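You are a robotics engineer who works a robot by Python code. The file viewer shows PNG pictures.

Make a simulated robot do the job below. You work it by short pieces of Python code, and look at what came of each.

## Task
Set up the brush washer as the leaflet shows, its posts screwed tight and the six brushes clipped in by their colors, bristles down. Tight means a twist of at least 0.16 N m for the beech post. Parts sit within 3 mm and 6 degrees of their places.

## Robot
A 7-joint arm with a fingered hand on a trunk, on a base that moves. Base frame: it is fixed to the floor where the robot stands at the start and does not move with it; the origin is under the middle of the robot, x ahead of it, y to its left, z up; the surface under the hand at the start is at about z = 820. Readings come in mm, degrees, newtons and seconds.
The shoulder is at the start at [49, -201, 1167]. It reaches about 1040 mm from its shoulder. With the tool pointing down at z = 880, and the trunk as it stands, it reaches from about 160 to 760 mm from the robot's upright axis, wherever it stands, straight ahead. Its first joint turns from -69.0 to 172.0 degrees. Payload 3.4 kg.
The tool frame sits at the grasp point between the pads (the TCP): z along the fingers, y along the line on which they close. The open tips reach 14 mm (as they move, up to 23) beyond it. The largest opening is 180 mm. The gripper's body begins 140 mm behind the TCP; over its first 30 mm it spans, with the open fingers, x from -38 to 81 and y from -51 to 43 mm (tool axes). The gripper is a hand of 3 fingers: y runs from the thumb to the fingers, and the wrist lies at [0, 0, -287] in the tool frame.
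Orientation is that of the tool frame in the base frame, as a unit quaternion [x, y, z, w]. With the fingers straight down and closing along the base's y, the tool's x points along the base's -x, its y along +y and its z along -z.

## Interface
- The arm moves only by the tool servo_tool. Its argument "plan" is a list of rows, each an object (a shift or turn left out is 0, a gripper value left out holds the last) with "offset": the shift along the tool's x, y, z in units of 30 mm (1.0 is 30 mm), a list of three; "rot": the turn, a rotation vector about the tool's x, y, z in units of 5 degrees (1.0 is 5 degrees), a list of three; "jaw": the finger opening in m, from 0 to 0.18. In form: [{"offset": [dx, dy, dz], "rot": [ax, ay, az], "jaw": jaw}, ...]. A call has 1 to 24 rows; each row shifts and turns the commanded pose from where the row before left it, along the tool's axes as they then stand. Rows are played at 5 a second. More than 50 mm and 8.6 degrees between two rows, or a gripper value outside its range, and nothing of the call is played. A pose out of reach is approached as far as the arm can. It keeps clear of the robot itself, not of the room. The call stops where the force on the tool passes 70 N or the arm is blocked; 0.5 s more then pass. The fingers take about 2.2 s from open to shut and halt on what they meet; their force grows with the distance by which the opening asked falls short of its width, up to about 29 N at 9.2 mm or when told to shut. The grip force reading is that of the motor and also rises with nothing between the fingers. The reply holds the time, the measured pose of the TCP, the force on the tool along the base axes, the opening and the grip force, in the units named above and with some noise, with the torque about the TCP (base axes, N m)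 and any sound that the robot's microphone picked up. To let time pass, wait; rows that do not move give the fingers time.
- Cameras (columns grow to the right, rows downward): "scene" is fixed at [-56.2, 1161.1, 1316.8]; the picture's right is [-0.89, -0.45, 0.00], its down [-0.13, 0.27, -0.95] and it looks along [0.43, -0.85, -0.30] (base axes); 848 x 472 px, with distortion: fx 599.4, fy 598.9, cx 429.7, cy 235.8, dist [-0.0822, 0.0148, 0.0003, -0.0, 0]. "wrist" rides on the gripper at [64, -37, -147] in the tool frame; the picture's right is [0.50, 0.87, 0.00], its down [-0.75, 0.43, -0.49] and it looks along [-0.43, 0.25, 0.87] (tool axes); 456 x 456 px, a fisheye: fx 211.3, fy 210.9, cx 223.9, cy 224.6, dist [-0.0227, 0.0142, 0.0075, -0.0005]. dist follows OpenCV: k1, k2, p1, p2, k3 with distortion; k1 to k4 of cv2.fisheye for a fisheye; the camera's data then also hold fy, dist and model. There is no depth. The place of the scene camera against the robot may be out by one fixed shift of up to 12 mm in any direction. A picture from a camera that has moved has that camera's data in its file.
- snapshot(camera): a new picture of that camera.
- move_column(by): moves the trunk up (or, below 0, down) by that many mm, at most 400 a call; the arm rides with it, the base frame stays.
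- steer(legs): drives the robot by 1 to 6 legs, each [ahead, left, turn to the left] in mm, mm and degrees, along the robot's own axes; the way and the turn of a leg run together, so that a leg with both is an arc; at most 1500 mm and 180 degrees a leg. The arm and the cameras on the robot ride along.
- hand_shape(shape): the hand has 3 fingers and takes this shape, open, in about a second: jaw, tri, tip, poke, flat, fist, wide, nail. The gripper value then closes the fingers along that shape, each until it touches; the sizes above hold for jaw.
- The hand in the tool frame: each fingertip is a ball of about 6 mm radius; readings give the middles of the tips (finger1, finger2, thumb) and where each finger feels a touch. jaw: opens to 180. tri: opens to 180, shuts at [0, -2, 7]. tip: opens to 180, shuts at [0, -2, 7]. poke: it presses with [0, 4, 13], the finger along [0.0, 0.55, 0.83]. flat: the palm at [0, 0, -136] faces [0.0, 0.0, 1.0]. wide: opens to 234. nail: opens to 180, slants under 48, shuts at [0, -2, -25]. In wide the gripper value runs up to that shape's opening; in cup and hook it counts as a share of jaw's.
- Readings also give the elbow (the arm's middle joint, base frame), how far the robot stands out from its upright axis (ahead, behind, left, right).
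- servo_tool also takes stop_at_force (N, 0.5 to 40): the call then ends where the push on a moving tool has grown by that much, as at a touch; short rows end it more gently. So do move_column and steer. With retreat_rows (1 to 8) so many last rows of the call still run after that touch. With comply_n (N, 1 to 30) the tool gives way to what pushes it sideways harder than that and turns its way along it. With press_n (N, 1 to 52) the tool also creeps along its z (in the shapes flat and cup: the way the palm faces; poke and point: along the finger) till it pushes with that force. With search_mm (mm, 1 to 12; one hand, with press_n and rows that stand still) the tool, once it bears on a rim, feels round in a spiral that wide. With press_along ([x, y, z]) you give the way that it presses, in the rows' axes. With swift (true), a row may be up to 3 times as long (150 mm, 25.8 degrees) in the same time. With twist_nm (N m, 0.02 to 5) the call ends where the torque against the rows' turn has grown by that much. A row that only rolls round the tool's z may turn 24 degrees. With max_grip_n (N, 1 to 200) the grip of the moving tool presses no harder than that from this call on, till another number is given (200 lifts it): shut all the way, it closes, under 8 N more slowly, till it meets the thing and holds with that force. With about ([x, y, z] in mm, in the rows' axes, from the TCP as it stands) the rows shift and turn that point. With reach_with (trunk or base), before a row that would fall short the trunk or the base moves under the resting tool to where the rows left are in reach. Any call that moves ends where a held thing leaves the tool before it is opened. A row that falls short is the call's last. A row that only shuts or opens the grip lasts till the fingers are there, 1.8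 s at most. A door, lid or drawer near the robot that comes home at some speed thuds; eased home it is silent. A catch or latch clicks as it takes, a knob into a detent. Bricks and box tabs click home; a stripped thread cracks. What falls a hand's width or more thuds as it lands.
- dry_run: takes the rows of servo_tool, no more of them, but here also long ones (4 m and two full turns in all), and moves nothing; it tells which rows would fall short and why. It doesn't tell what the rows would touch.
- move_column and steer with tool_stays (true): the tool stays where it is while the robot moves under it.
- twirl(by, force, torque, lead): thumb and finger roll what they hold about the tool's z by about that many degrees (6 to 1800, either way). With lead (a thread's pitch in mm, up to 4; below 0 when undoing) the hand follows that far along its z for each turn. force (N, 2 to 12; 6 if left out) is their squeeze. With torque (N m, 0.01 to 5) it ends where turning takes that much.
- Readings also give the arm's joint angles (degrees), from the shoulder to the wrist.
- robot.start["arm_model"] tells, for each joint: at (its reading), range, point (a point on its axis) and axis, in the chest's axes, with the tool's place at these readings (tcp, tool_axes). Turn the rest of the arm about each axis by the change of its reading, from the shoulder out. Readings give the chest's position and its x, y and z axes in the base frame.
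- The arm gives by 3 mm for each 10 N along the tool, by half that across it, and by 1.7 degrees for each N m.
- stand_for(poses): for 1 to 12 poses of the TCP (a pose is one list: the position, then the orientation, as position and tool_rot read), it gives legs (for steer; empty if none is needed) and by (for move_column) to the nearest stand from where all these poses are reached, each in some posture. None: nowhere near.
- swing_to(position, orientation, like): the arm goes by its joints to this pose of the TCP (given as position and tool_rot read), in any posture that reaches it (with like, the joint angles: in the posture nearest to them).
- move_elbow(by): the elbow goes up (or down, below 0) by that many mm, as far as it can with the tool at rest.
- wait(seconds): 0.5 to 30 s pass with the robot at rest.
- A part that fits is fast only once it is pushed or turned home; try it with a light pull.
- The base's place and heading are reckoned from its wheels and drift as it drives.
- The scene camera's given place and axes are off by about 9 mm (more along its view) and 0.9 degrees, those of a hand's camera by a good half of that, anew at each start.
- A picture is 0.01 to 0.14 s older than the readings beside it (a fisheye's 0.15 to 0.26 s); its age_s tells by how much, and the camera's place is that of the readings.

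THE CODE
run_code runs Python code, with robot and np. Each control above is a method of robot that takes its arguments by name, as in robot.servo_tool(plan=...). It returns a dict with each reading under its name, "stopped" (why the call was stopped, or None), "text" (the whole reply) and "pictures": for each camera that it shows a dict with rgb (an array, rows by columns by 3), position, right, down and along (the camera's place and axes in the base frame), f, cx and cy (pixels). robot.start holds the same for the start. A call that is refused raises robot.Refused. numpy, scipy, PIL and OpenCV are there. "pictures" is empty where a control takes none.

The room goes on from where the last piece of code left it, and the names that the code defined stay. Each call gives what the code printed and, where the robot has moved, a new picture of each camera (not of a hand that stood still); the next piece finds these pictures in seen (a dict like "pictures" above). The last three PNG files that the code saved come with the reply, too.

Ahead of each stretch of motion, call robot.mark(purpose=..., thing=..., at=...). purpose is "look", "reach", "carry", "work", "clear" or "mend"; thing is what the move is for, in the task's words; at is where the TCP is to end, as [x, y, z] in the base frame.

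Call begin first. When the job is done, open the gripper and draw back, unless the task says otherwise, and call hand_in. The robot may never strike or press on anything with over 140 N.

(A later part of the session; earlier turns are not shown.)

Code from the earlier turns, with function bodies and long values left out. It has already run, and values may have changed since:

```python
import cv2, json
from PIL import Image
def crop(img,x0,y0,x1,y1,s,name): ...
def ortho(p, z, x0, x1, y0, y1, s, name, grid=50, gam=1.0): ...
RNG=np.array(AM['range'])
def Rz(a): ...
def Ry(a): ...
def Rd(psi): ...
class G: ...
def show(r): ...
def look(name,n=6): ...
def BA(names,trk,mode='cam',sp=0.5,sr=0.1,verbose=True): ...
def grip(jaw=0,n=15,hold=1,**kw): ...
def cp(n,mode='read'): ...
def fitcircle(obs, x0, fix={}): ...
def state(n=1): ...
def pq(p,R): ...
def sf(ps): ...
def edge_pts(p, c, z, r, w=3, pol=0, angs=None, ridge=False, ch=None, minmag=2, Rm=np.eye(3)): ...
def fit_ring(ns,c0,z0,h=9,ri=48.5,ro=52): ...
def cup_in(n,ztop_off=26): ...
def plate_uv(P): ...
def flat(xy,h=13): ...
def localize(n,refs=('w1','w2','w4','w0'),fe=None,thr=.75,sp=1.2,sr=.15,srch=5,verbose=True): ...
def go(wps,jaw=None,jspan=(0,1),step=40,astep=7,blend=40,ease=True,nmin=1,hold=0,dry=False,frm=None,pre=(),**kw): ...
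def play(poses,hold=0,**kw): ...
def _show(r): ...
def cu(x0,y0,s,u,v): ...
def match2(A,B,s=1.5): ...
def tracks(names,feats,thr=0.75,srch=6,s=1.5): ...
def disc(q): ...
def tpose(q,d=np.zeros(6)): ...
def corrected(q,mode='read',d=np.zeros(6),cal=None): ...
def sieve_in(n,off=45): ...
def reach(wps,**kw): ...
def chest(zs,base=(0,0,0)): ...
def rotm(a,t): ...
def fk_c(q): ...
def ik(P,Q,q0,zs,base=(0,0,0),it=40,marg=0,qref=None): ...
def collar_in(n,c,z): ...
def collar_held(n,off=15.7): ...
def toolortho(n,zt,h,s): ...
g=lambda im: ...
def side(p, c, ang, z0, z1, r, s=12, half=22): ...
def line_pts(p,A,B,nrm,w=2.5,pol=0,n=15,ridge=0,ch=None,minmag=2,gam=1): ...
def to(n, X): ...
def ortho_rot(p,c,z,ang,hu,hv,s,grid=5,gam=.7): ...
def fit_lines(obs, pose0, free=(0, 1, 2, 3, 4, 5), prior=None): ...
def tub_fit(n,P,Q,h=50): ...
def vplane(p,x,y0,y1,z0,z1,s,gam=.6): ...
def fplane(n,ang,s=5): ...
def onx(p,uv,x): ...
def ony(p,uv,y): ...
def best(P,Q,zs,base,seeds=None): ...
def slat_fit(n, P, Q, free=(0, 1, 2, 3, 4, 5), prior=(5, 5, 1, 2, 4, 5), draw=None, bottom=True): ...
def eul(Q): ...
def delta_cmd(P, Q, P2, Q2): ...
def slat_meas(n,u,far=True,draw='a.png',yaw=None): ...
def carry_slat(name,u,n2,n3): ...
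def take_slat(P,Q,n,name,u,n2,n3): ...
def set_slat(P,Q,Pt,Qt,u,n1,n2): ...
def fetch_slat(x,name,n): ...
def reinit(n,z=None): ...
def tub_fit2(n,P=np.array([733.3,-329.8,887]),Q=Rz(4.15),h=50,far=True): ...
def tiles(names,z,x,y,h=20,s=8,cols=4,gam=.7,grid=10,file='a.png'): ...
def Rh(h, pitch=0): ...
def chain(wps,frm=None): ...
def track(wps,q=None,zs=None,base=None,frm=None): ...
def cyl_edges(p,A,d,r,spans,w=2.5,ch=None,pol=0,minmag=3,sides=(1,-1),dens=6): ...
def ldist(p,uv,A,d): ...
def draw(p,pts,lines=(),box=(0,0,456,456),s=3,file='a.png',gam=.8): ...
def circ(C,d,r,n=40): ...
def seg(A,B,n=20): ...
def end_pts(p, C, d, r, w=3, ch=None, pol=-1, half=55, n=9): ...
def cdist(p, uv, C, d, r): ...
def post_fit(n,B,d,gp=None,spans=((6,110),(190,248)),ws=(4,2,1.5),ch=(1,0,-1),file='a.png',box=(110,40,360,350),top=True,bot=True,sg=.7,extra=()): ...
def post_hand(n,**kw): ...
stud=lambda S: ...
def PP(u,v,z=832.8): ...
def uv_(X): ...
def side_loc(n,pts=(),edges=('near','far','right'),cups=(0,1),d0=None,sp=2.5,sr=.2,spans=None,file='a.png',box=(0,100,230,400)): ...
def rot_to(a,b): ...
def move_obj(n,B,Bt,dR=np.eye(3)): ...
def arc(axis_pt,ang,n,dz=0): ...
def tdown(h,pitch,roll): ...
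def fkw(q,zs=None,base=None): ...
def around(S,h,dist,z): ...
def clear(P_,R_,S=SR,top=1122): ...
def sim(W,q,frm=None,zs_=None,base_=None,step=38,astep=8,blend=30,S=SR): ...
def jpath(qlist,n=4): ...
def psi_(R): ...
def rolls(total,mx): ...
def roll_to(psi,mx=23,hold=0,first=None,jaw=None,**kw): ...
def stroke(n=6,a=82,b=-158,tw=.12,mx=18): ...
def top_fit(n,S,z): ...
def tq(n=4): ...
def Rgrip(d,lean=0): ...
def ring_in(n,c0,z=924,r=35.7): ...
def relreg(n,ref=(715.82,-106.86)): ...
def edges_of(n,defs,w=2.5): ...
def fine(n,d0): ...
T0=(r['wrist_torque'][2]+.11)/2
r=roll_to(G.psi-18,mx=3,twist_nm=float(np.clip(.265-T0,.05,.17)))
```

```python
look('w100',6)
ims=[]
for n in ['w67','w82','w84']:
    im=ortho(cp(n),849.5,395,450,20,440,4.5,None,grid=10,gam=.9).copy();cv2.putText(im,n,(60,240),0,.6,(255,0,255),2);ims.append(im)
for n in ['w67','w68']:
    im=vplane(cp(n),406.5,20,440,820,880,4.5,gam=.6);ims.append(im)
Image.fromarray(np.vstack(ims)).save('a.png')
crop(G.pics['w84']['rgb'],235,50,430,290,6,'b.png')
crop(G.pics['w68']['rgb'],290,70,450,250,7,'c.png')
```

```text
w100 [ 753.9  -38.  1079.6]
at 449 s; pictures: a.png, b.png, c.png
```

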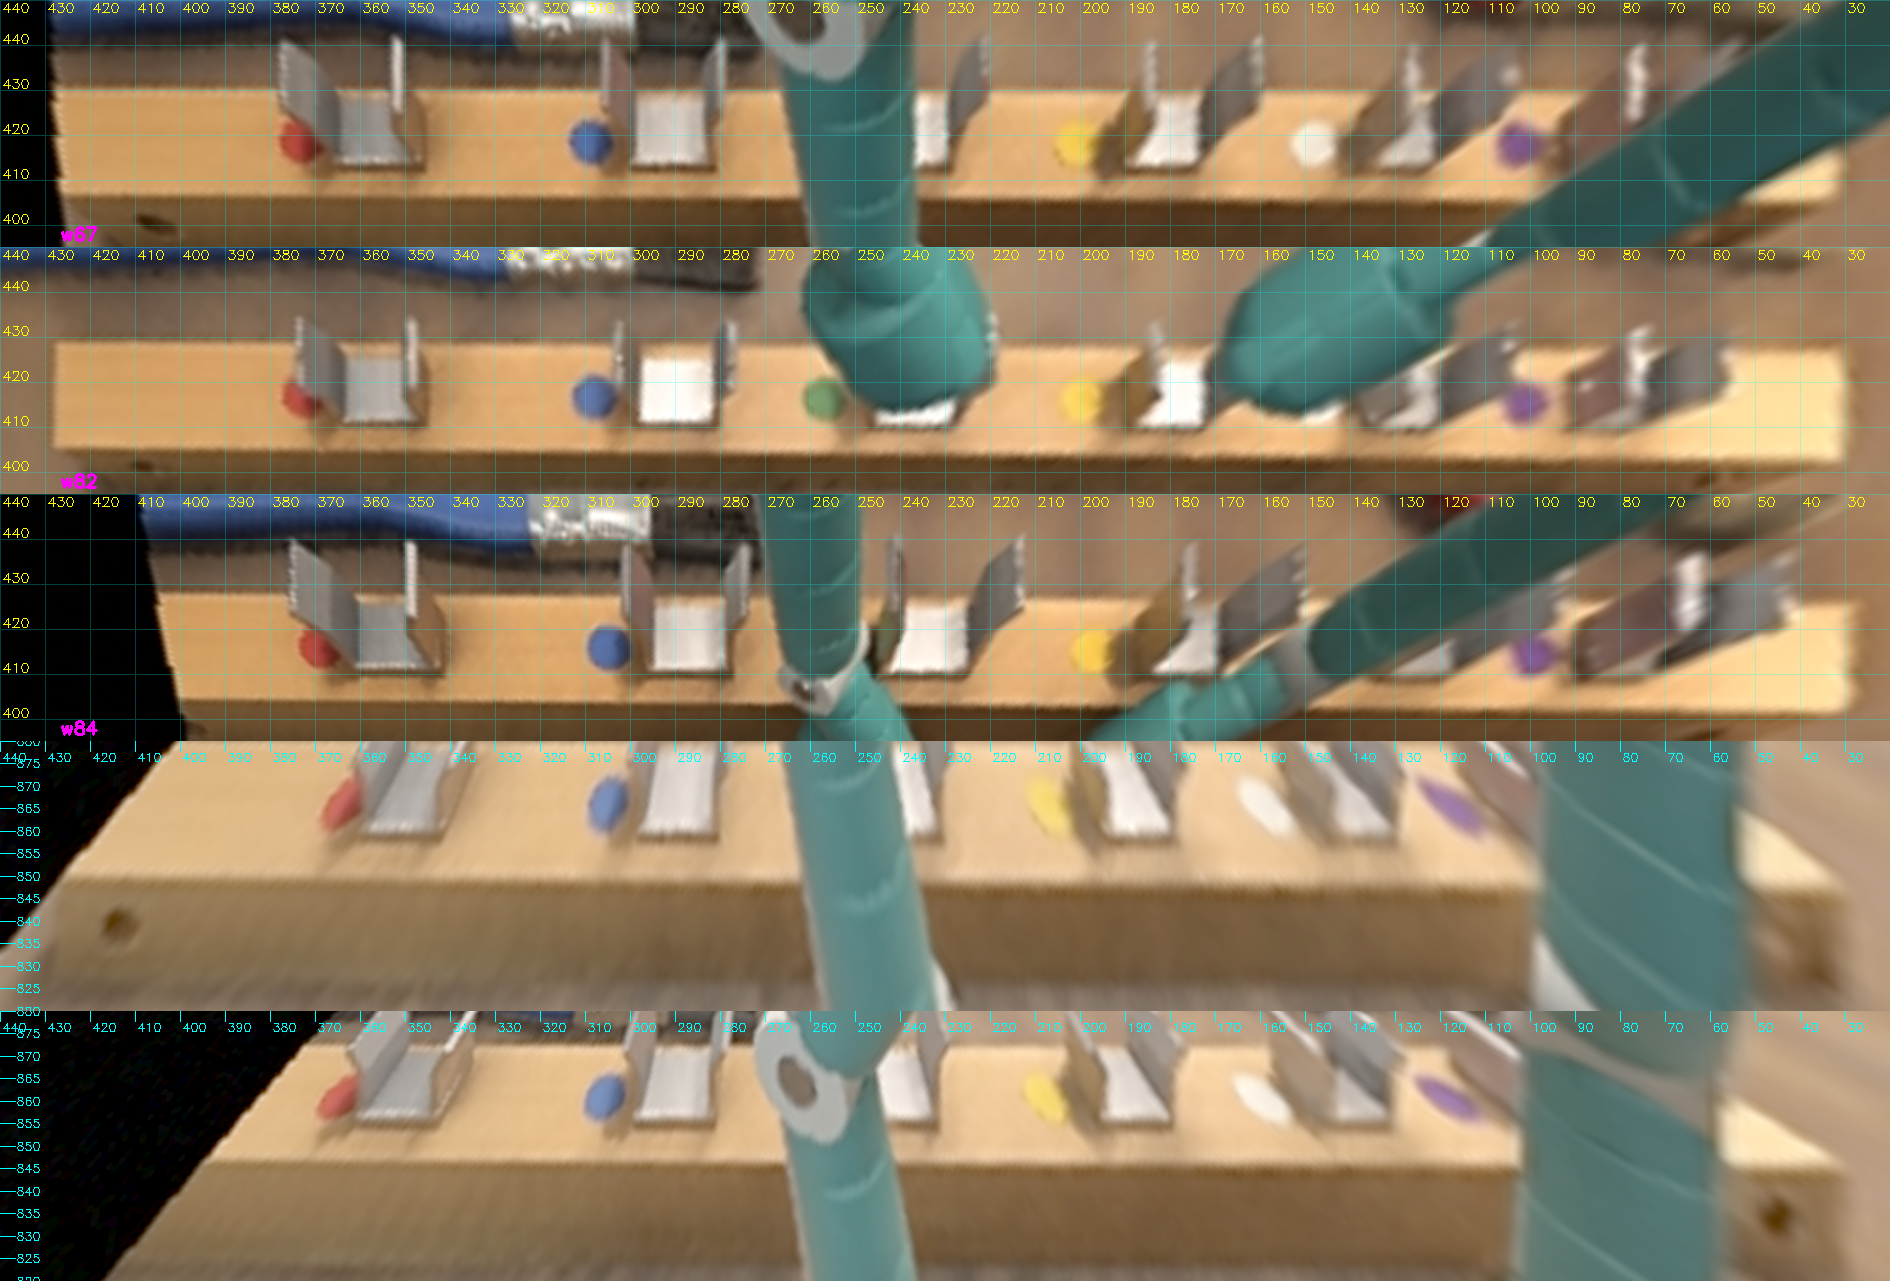

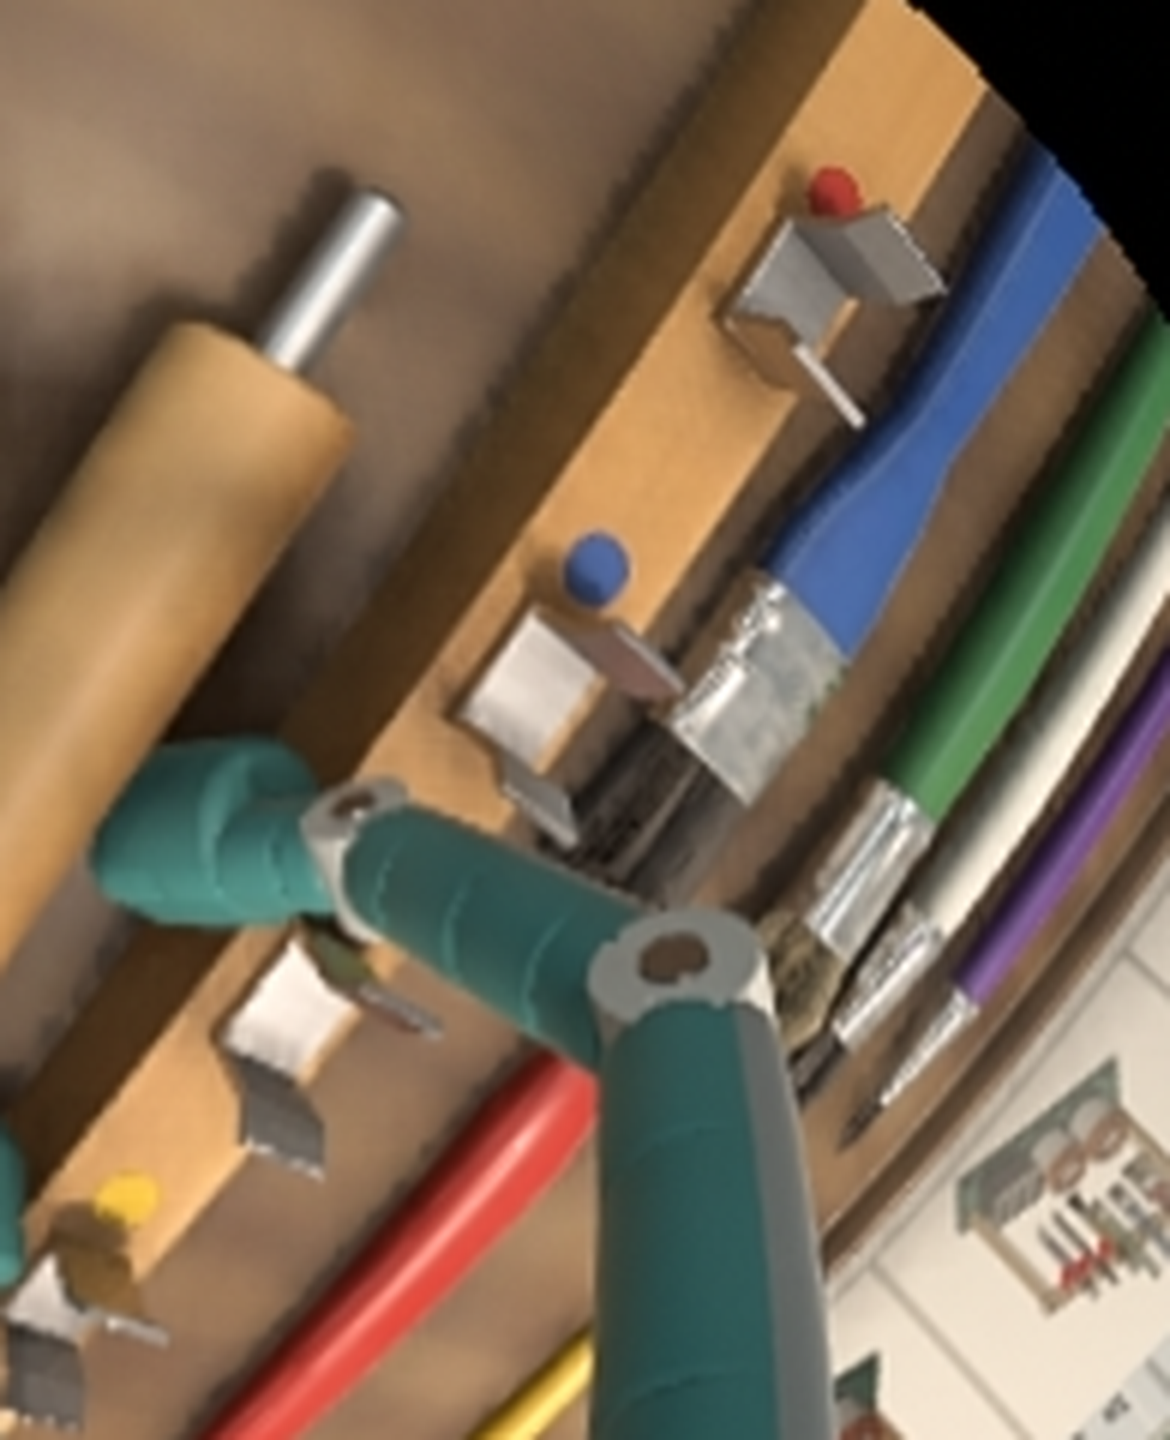

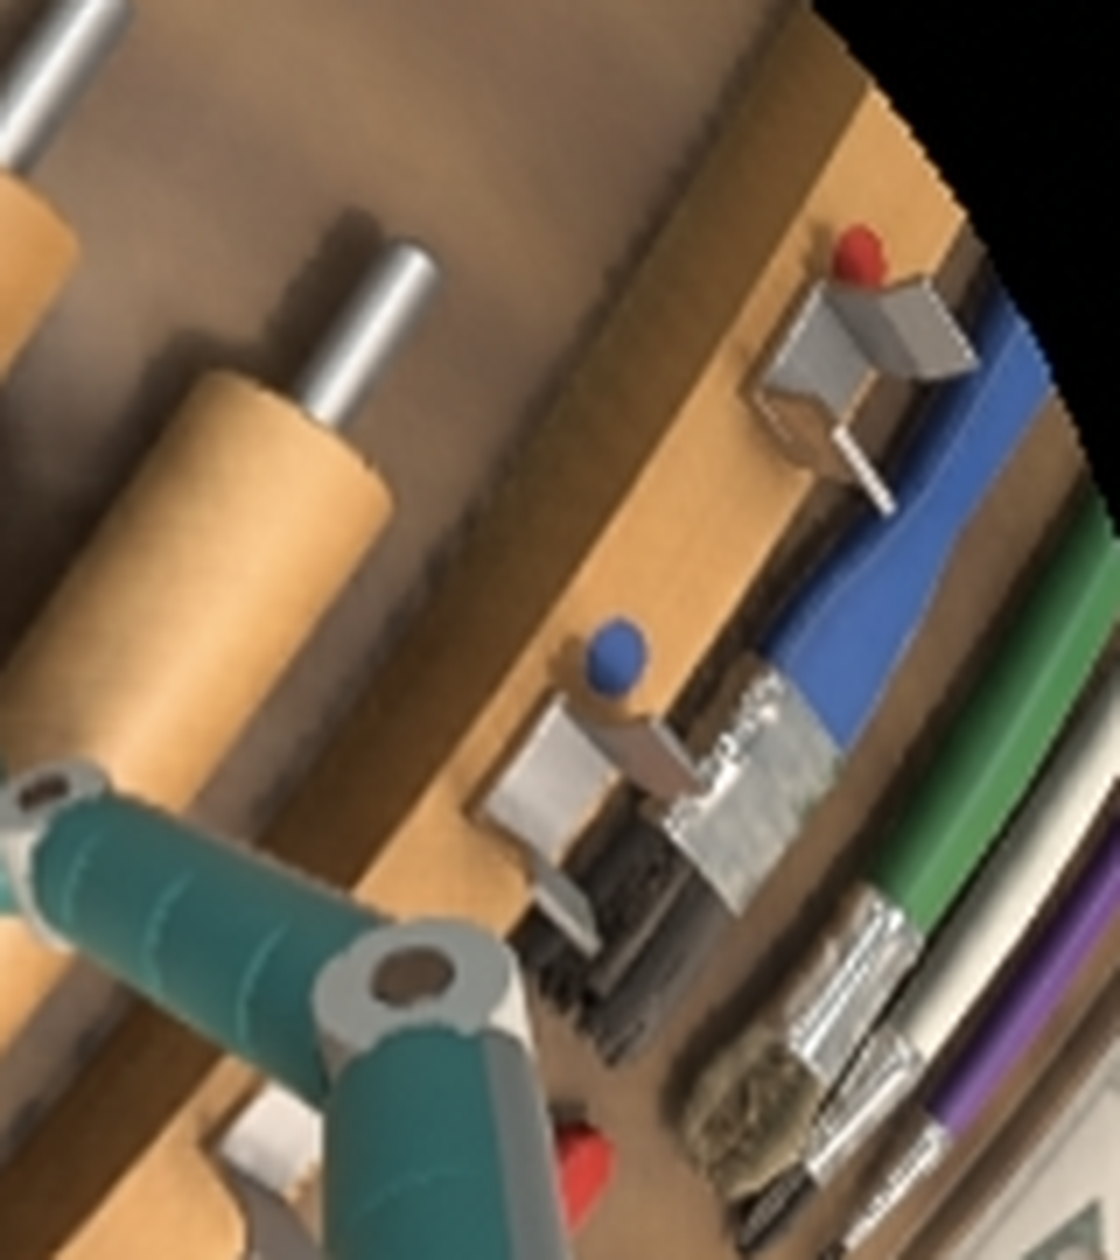

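```python
def vp(n,x,y0,y1,z0,z1,s=10): 
    im=vplane(cp(n),x,y0,y1,z0,z1,s,gam=.55);cv2.putText(im,n,(200,380),0,.7,(255,0,255),2);return im
a=np.hstack([vp(n,406.5,20,70,815,860) for n in['w63','w62','w57','w68']])
b=np.hstack([vp(n,428.5,20,70,815,860) for n in['w90','w87','w33','w32']])
Image.fromarray(np.vstack([a,b])).save('a.png')
ims=[]
for n,z in [('w100',1087),('w81',1087)]:
    S_=np.array([752.,-39]) if n=='w100' else np.array([781,-403.])
    ims.append(ortho(cp(n),1114,S_[0]-20,S_[0]+20,S_[1]-20,S_[1]+20,14,None,grid=5,gam=.8))
Image.fromarray(np.hstack(ims)).save('b.png')
crop(G.pics['w94']['rgb'],270,55,330,120,14,'c.png')
```

```text
at 449 s; pictures: a.png, b.png, c.png
```

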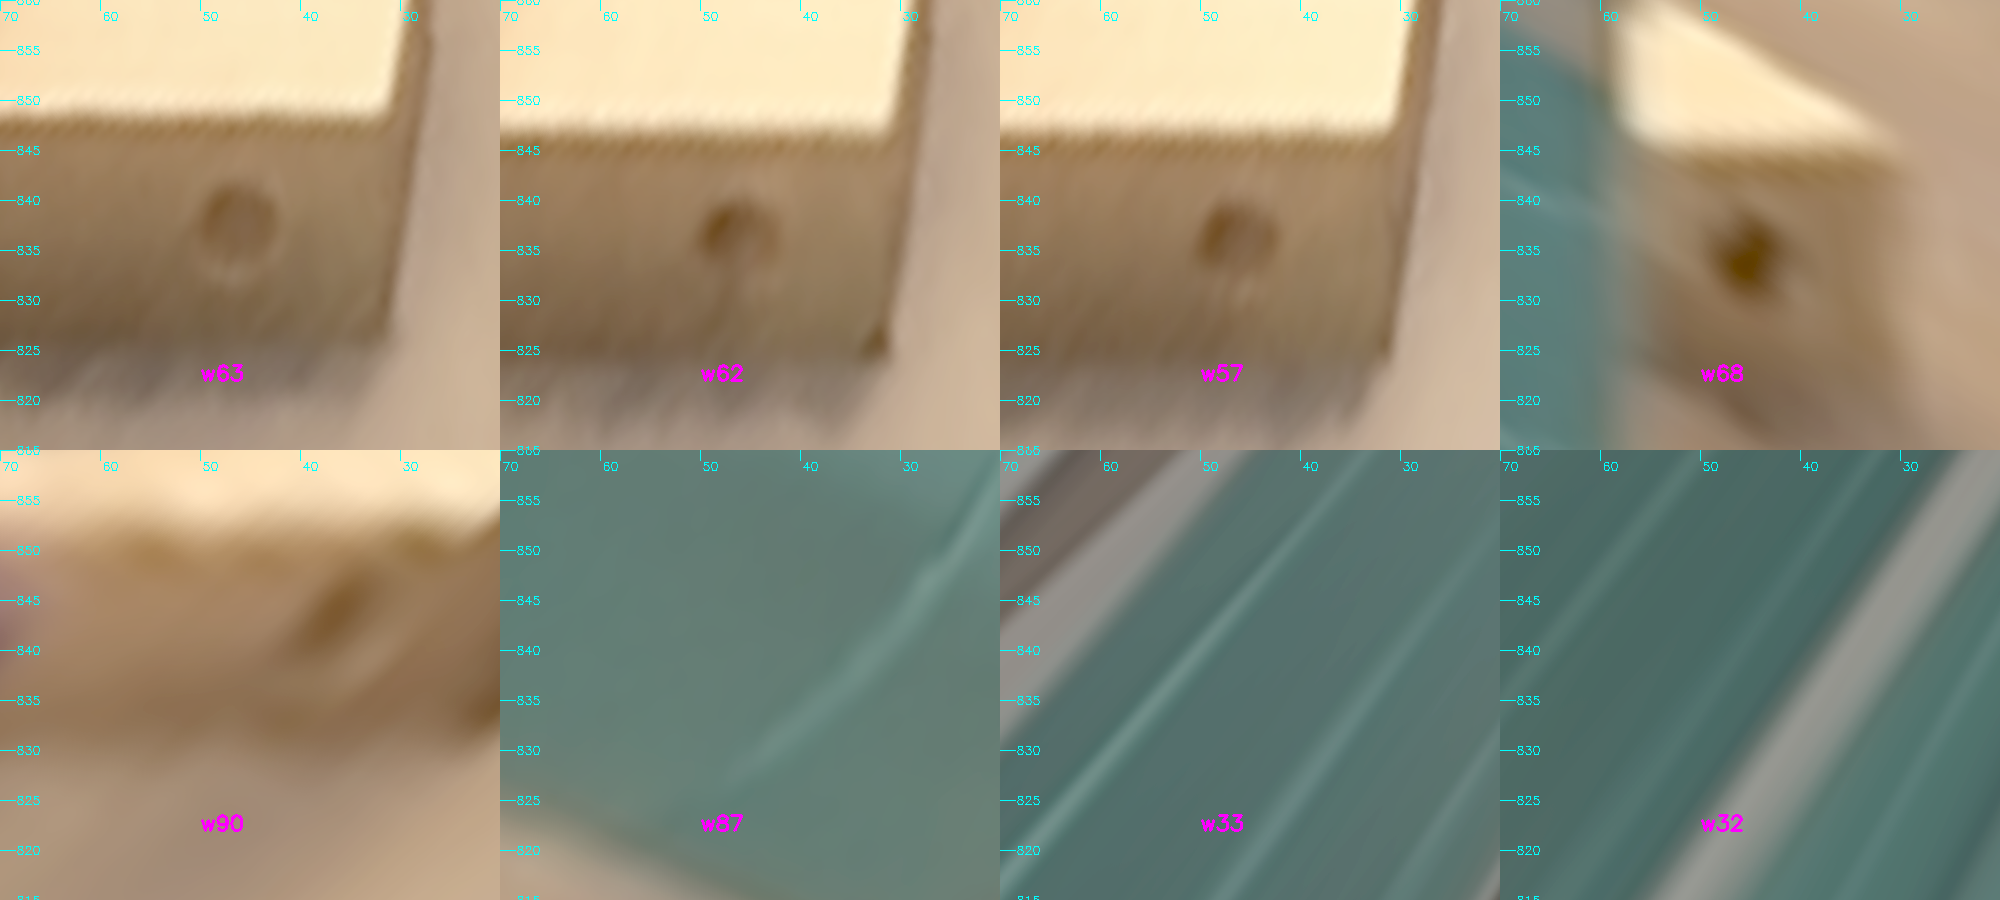

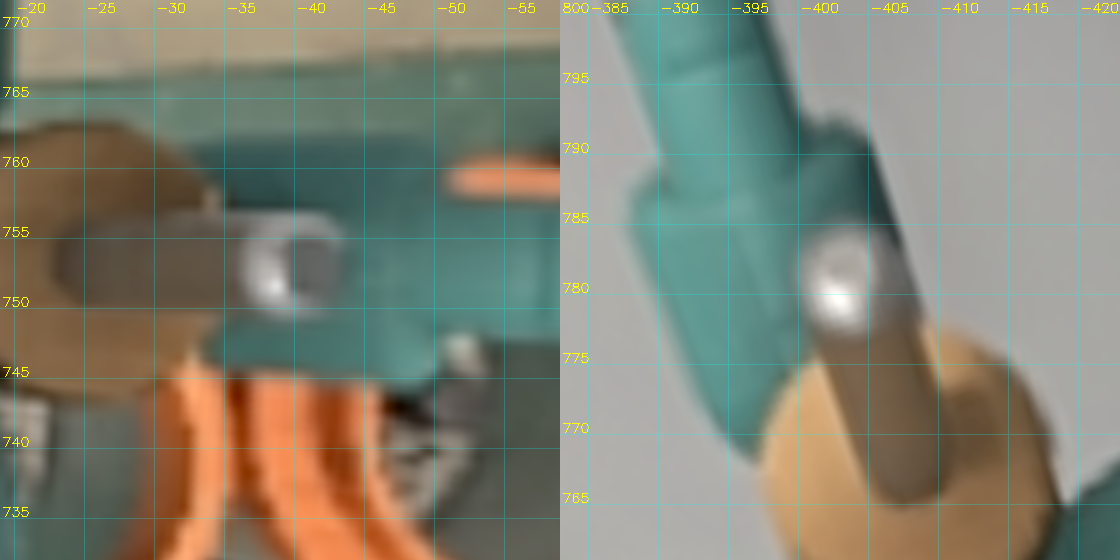

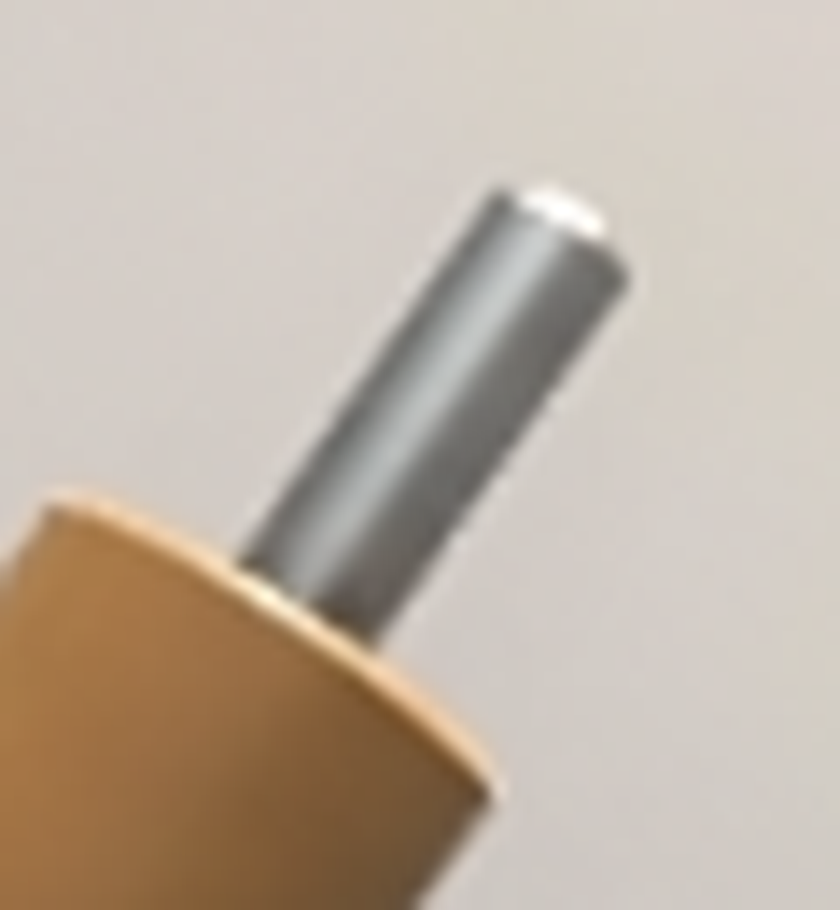

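```python
base=tuple(G.last['robot x, y, heading']);zs=G.last['chest position'][2];q=np.array(G.last['joint angles']);c,Rc=G.cmd
TILT=10
Rb=Rd(90)@Ry(TILT);print(Rb.round(2))
Wp=[(c+[0,0,58],Rd(-118)),([700,-25,1150],Rd(-90)),([520,130,1060],Rd(10)),([415,228,950],Rd(85)@Ry(6)),([410,228,900],Rb)]
ps,qs,me=sim(Wp+[([410,228,844],Rb)],q,zs_=zs,base_=base,astep=8.3);print(me,len(ps));print(qs[::4].round(),qs[-1].round())
Rset=Rz(4.1)@Ry(-90)@Rb;print(Rset.round(2))
Wc=[([410,225,900],Rb),([450,20,1000],Ry(-15)@Rb),([560,-190,1110],Rz(3)@Ry(-55)@Rb),([720,-230,1145],Rset),([762,-227,1140],Rset),([762,-227,1095],Rset)]
ps2,qs2,me=sim(Wc,qs[-1],frm=ps[-1][:2],zs_=zs,base_=base,astep=6);print(me,len(ps2))
for a,qq in list(zip(ps2,qs2[1:]))[::2]: print(a[0].round(),qq.round(),fkw(qq,zs,base)[2][3].round())
```

```text
[[-0.   -1.   -0.  ]
 [-0.98  0.   -0.17]
 [ 0.17  0.   -0.98]]
0.2794975845672393 31
[[  75.   20.  -51.   60.   59. -110.   62.]
 [  79.   23.  -53.   68.   67. -115.   48.]
 [  77.   30.  -57.   87.   76. -115.   30.]
 [  73.   31.  -59.  102.   79. -114.   11.]
 [  70.   31.  -62.  113.   79. -112.  -10.]
 [  68.   28.  -68.  119.   78. -110.  -32.]
 [  66.   23.  -76.  121.   74. -108.  -56.]
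 [  64.   17.  -88.  119.   67. -105.  -78.]] [ 60.  15. -95. 112.  60. -99. -82.]
[[-0.1  -0.    0.99]
 [-0.99  0.   -0.1 ]
 [-0.   -1.   -0.  ]]
9.197648453142548 24
[410. 227. 865.] [  61.   16.  -93.  114.   62. -101.  -81.] [ 371.  -89. 1157.]
[417. 189. 918.] [  65.   21.  -90.  123.   64. -105.  -80.] [ 373. -127. 1183.]
[430. 122. 950.] [  67.   32.  -89.  133.   62. -106.  -81.] [ 355. -193. 1207.]
[443.  55. 983.] [  69.   43.  -88.  140.   59. -105.  -85.] [ 320. -257. 1234.]
[ 465.   -9. 1015.] [  59.   53.  -75.  144.   49. -107.  -96.] [ 263. -303. 1216.]
[ 497.  -70. 1047.] [  20.   40.  -31.  144.   20. -115. -131.] [ 168. -248. 1062.]
[ 529. -131. 1079.] [   9.   25.   -9.  144.    8. -106. -157.] [ 121. -176. 1000.]
[ 564. -187. 1109.] [   3.   27.    3.  141.   11.  -88. -163.] [  87. -189. 1000.]
[ 616. -204. 1122.] [   2.   23.    5.  134.    9.  -69. -166.] [  81. -169.  990.]
[ 671. -218. 1134.] [   4.   19.    6.  123.    7.  -49. -168.] [  94. -144.  982.]
[ 729. -228. 1143.] [   9.   16.    6.  111.    6.  -32. -171.] [ 128. -123.  981.]
[ 762. -227. 1108.] [  12.   14.    5.  101.    5.  -24. -172.] [ 146. -111.  983.]
at 449 s; pictures: none, as the robot has not moved
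```

```python
def margin(qs): return np.minimum(qs-RNG[:,0],RNG[:,1]-qs).min(0).round()
for Wc in [[([415,225,900],Rb),([490,0,990],Rb),([640,-200,1090],Rz(3)@Ry(-35)@Rb),([735,-230,1145],Rset),([762,-227,1140],Rset),([762,-227,1095],Rset)],
           [([415,225,900],Rb),([500,-60,990],Rb),([640,-230,1060],Rz(3)@Ry(-20)@Rb),([715,-230,1130],Rz(4)@Ry(-60)@Rb),([755,-228,1145],Rset),([762,-227,1140],Rset),([762,-227,1095],Rset)],
           [([415,225,900],Rb),([500,-60,990],Ry(-20)@Rb),([650,-230,1060],Rz(3)@Ry(-55)@Rb),([725,-230,1140],Rset),([762,-227,1140],Rset),([762,-227,1095],Rset)]]:
  for z_ in(1330,1420):
    q0_=qs[-1]
    for zz in np.linspace(zs,z_,4): q0_,e=ik(*ps[-1][:2],q0_,zz,base)
    ps2,qs2,me=sim(Wc,q0_,frm=ps[-1][:2],zs_=z_,base_=base,astep=6);print(z_,round(me,1),len(ps2),margin(qs2),qs2[-1].round(),fkw(qs2[-1],z_,base)[2][3].round(),np.abs(np.diff(qs2,axis=0)).max().round())
```

```text
1330 0.3 28 [97. 38. 53. 16. 89. 10. 47.] [ 41.  65. -70.  91. -53. -39. -50.] [ 171. -352. 1198.] 12.0
1420 0.3 28 [101.  37.  47.  20.  98.  18.  54.] [ 41.  60. -76.  79. -66. -42. -36.] [ 188. -331. 1258.] 12.0
1330 0.3 31 [96. 38. 53. 18. 89. 10. 35.] [ 37.  64. -63.  91. -54. -37. -52.] [ 165. -349. 1186.] 13.0
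1420 0.3 31 [99. 37. 47. 23. 96. 18. 39.] [ 36.  59. -68.  79. -68. -40. -37.] [ 179. -328. 1245.] 13.0
1330 0.3 26 [101.  38.  53.   5.  99.  10.  65.] [ 49.  67. -80.  91. -53. -41. -47.] [ 179. -356. 1217.] 10.0
1420 0.3 26 [105.  37.  47.  12. 101.  18.  72.] [ 47.  60. -85.  79. -63. -45. -34.] [ 199. -334. 1275.] 10.0
at 449 s; pictures: none, as the robot has not moved
```

```python
Wp=[(c+[-1,-1,58],Rd(-116)),([700,-25,1150],Rd(-88)),([520,130,1060],Rd(10)),([414,226,950],Rd(85)@Ry(6)),([410,228,900],Rb)]
if reach(Wp+[([410,228,844],Rb)]):
    robot.mark(purpose='clear',thing='second beech post',at=Wp[0][0].tolist())
    r=grip(44,18,hold=0)
    robot.mark(purpose='reach',thing='beam',at=[410,228,844])
    r=go(Wp,jaw=52,jspan=(.2,.6),step=40,astep=8.3,blend=22,hold=1)
    look('w101',6)
    ortho(cp('w101'),848,380,620,0,500,3.6,'a.png',grid=10,gam=.9)
```

```text
t 450.0 p [ 752.   -41.1 1078.4] z [ 0.002  0.001 -1.   ] y [ 0.838 -0.545  0.001] F [0.4, 0.1, -0.5] T [0.01, -0.02, -0.01] open 44.0 gf 0.1 stop None
   q [75.3, 19.9, -51.3, 60.0, 59.1, -109.7, 62.5] tips [[25.0, 14.0, 7.7], [-23.5, 14.8, 8.1], [0.2, -27.9, 7.2]] {'mean force': [1.07, 0.99, -0.32]}
t 457.3 p [412.1 229.  901.4] z [ 0.003 -0.173 -0.985] y [-1.     0.008 -0.005] F [0.5, 0.3, -0.1] T [-0.04, 0.03, 0.01] open 51.2 gf 0.1 stop None
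   q [73.7, 15.0, -100.1, 117.5, 71.3, -94.9, -74.9] tips [[27.2, 16.2, 7.3], [-27.1, 16.1, 7.6], [0.0, -31.8, 6.9]] {}
   err [2.1 1.  1.4] [ 0.01 -0.28 -0.46]
w101 [412.6 228.1 901.3]
at 457 s; pictures: scene, wrist, a.png
```

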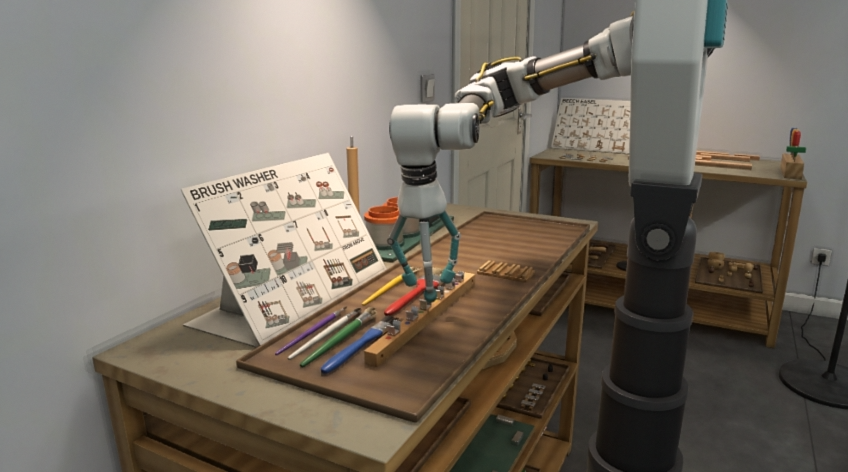

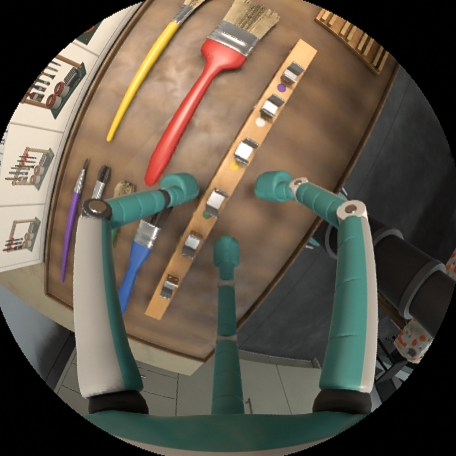

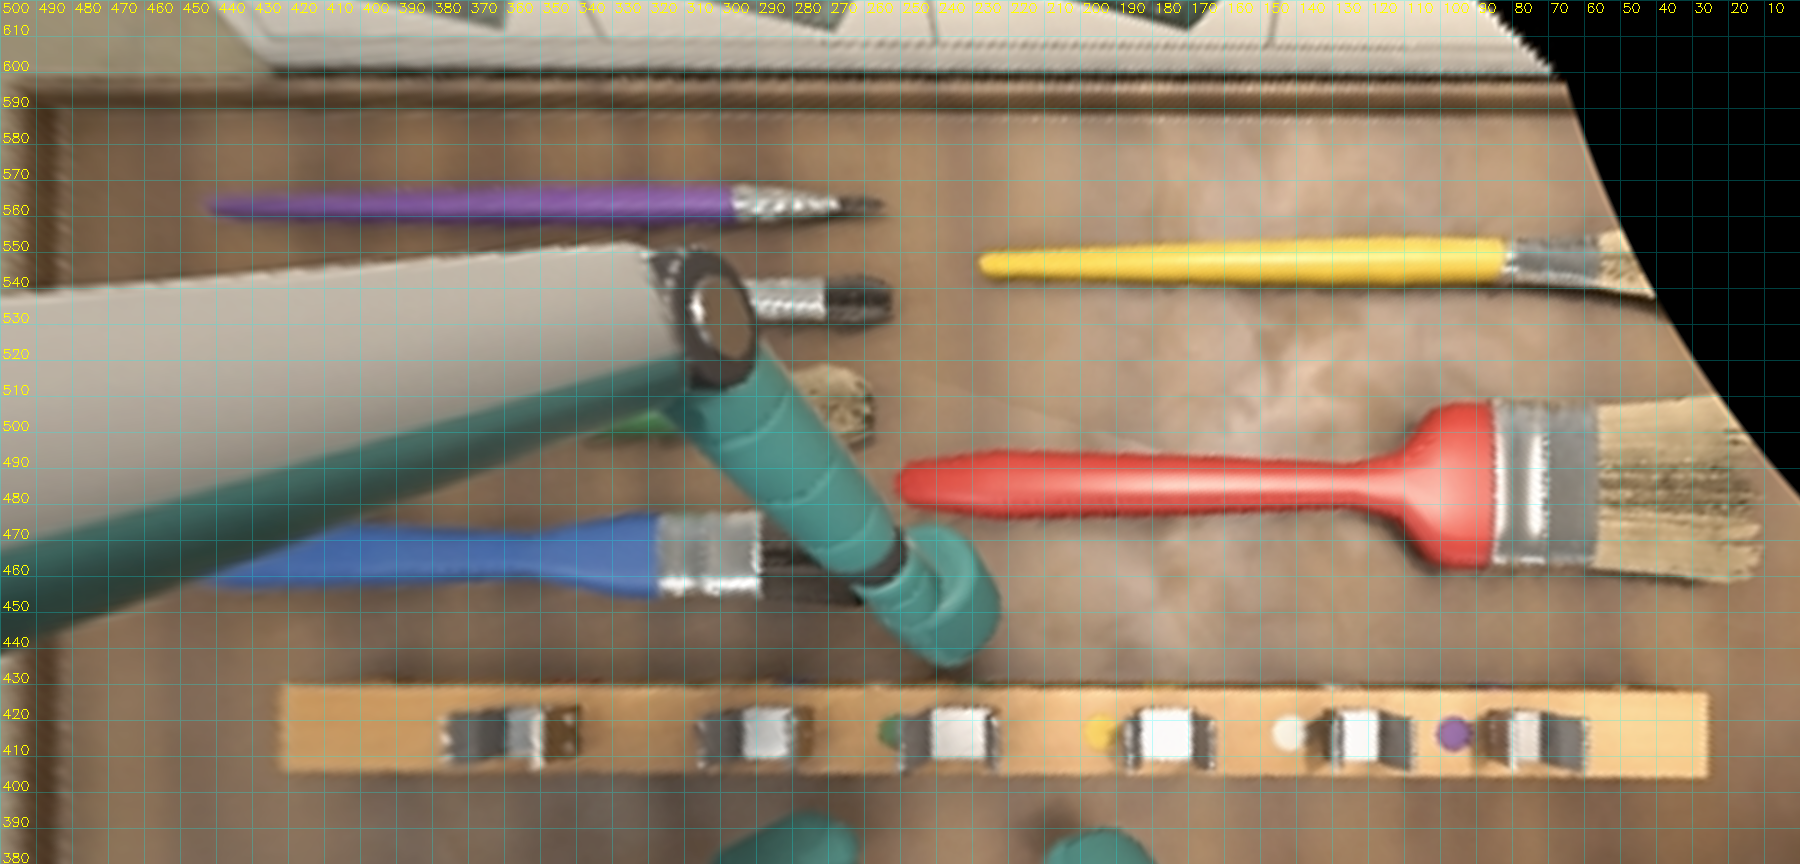

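```python
Rb2=Rz(.3)@Rb
t=to('w101',[411,223.6,843]);print(t)
r=go([(t+[0,0,16],Rb2)],jaw=46,step=15)
r=go([(t,Rb2)],step=5,ease=False,stop_at_force=4)
look('w102',4)
ortho(cp('w102'),847,390,450,10,440,4.2,'a.png',grid=10,gam=.9);print(cp('w102')['P'])
```

```text
[408.20108205 223.05972898 841.7577543 ]
t 458.8 p [411.5 224.9 858.7] z [ 0.004 -0.17  -0.985] y [-1.    -0.002 -0.004] F [-0.5, 0.9, 1.2] T [-0.04, 0.03, -0.02] open 47.0 gf 0.1 stop None
   q [70.9, 15.6, -102.9, 115.8, 67.1, -92.4, -76.3] tips [[26.4, 14.8, 6.8], [-26.5, 14.9, 6.8], [0.0, -29.8, 6.7]] {}
   err [3.3 1.8 0.9] [ 0.18 -0.23 -0.2 ]
t 460.0 p [408.3 224.1 843.6] z [ 0.003 -0.169 -0.986] y [-1.    -0.002 -0.003] F [-0.7, 0.1, 0.9] T [0.05, 0.01, 0.02] open 47.0 gf 0.0 stop None
   q [69.8, 15.3, -103.9, 114.4, 65.7, -91.3, -76.8] tips [[26.4, 14.8, 6.8], [-25.4, 15.0, 6.6], [0.0, -29.8, 6.7]] {'touch': [None, [-27.2, 12.8, 14.2], None]}
   err [0.1 1.  1.8] [ 0.26 -0.15 -0.21]
w102 [409.2 223.5 845. ]
[409.20052853 223.80414077 844.18586229]
at 460 s; pictures: scene, wrist, a.png
```

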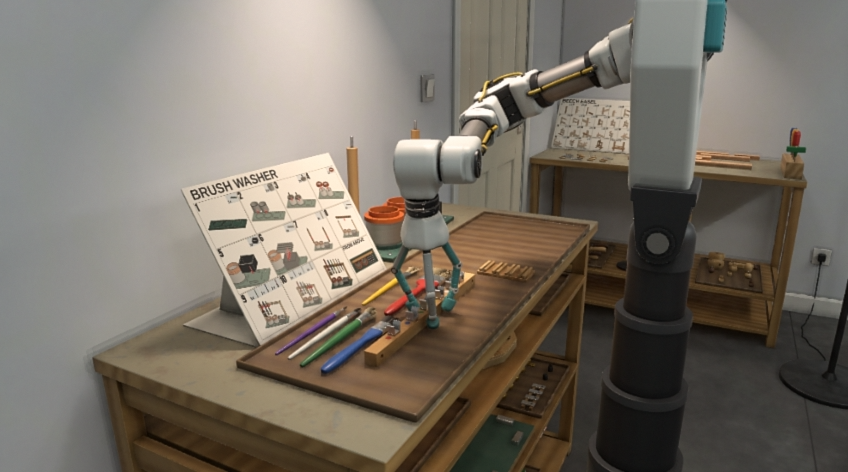

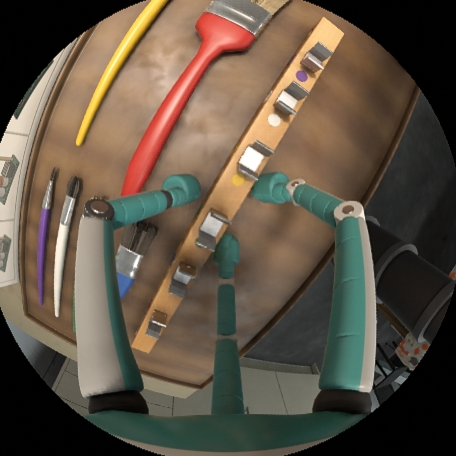

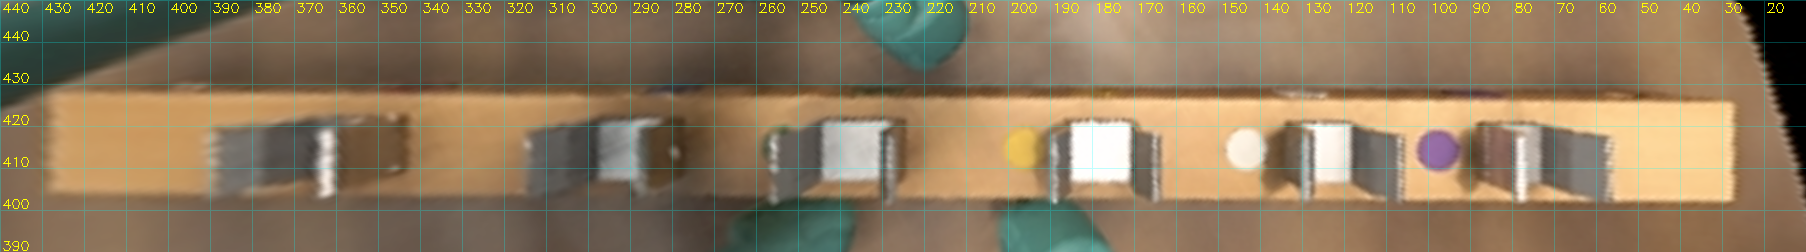

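```python
c,Rc=G.cmd
r=play([(c+[0,3.2,.3],Rc,.040)])
r=grip(10,20)
BL=400.;BW=24.;BH=22.
# beam frame: x along (toward red), y = final top, z = front normal (clips)
def beam_fit(n,P,Q,ws=(3,2,1.2),prior=(5,5,5,3,3,3),free=(0,1,2,3,4,5),file='a.png',lines=None,box=(90,0,390,400),extra=()):
    p=cp(n);h=BH/2;w2=BW/2;l=BL/2
    if lines is None:
        gaps=[(-196,-165),(-122,-116),(-76,-70),(35,44),(92,108),(165,196)]
        lines=[((a,sg*w2,h),(b,sg*w2,h),(0,sg,0),-1,[1,.5,-.5]) for a,b in gaps for sg in(1,-1)]+[((sg*l,-9,h),(sg*l,9,h),(sg,0,0),-1,[1,.5,-.5]) for sg in(1,-1)]
    P=np.array(P,float);P0,Q0=P,Q
    for w in ws:
        obs=[]
        for A,B_,nr,pol,ch in lines:
            A=np.array(A,float);B_=np.array(B_,float);end=abs(nr[0])>.5
            e=line_pts(p,P+Q@A,P+Q@B_,Q@np.array(nr,float),w=w*(2 if end else 1),pol=pol,n=6 if end else max(2,int(np.linalg.norm(B_-A)/5)),ch=ch,minmag=1.5);obs.append((p,e,A,B_))
        P,Q,m=fit_lines(obs,(P,Q),free=free,prior=prior)
    cs=[P+Q@[sx*l,sy*w2,sz*h] for sz in(1,-1) for sx,sy in[(1,1),(1,-1),(-1,-1),(-1,1)]]
    if file: draw(p,[x for o in obs for x in o[1]],[seg(cs[i],cs[j]) for i,j in[(0,1),(1,2),(2,3),(3,0),(4,7),(0,4),(3,7)]]+list(extra),box=box,s=4,file=file)
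    G.bP=p['R'].T@(P-p['P']);G.bQ=p['R'].T@Q
    print(n,'beam',P.round(2),'res',round(m,2),'in hand',G.bP.round(2),eul(G.bQ0.T@G.bQ) if hasattr(G,'bQ0') else '')
    return P,Q
Qb=np.array([[0,1,0],[1,0,0],[0,0,-1.]]).T@np.diag([1,1,-1])
Qb=np.array([[0,1,0],[-1,0,0],[0,0,1.]]).T;print(Qb,np.linalg.det(Qb))
look('w103',4);G.bQ0=Rb.T@Qb
P,Q=beam_fit('w103',[415.3,227.8,836],Qb,prior=(5,5,2,.4,1,3))
```

```text
t 460.7 p [410.4 226.6 841.8] z [ 0.004 -0.17  -0.985] y [-1.    -0.002 -0.004] F [-0.7, -0.9, -0.4] T [-0.01, -0.03, -0.01] open 35.0 gf 0.0 stop None
   q [69.7, 14.9, -103.9, 113.9, 65.6, -91.3, -76.7] tips [[7.6, 9.9, 2.4], [-7.7, 10.3, 4.2], [0.6, -24.1, 5.9]] {'touch': [[8.8, 4.6, 3.1], [-8.9, 5.2, 4.4], [0.4, -18.4, 5.9]]}
   err [ 2.2  0.3 -0.3] [ 0.18 -0.23 -0.2 ]
t 462.0 p [410.4 226.9 841.9] z [ 0.004 -0.17  -0.985] y [-1.    -0.002 -0.004] F [1.0, 0.1, -0.3] T [0.03, -0.02, 0.02] open 27.3 gf 19.5 stop None
   q [69.7, 14.9, -103.9, 113.9, 65.7, -91.3, -76.7] tips [[4.9, 10.2, 2.4], [-4.7, 9.8, 3.1], [0.2, -21.9, 5.6]] {'mean force': [0.78, 0.16, 0.74], 'touch': [[2.8, 6.9, 5.4], [-3.0, 6.7, 4.3], [-0.3, -18.3, 6.7]]}
[[ 0. -1.  0.]
 [ 1.  0.  0.]
 [ 0.  0.  1.]] 1.0
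w103 [409.4 227.8 842.8]
w103 beam [416.5  226.79 838.25] res 0.08 in hand [-0.12 -6.14  4.04] [ 1.88 -0.06 -0.73]
at 462 s; pictures: scene, wrist, a.png
```

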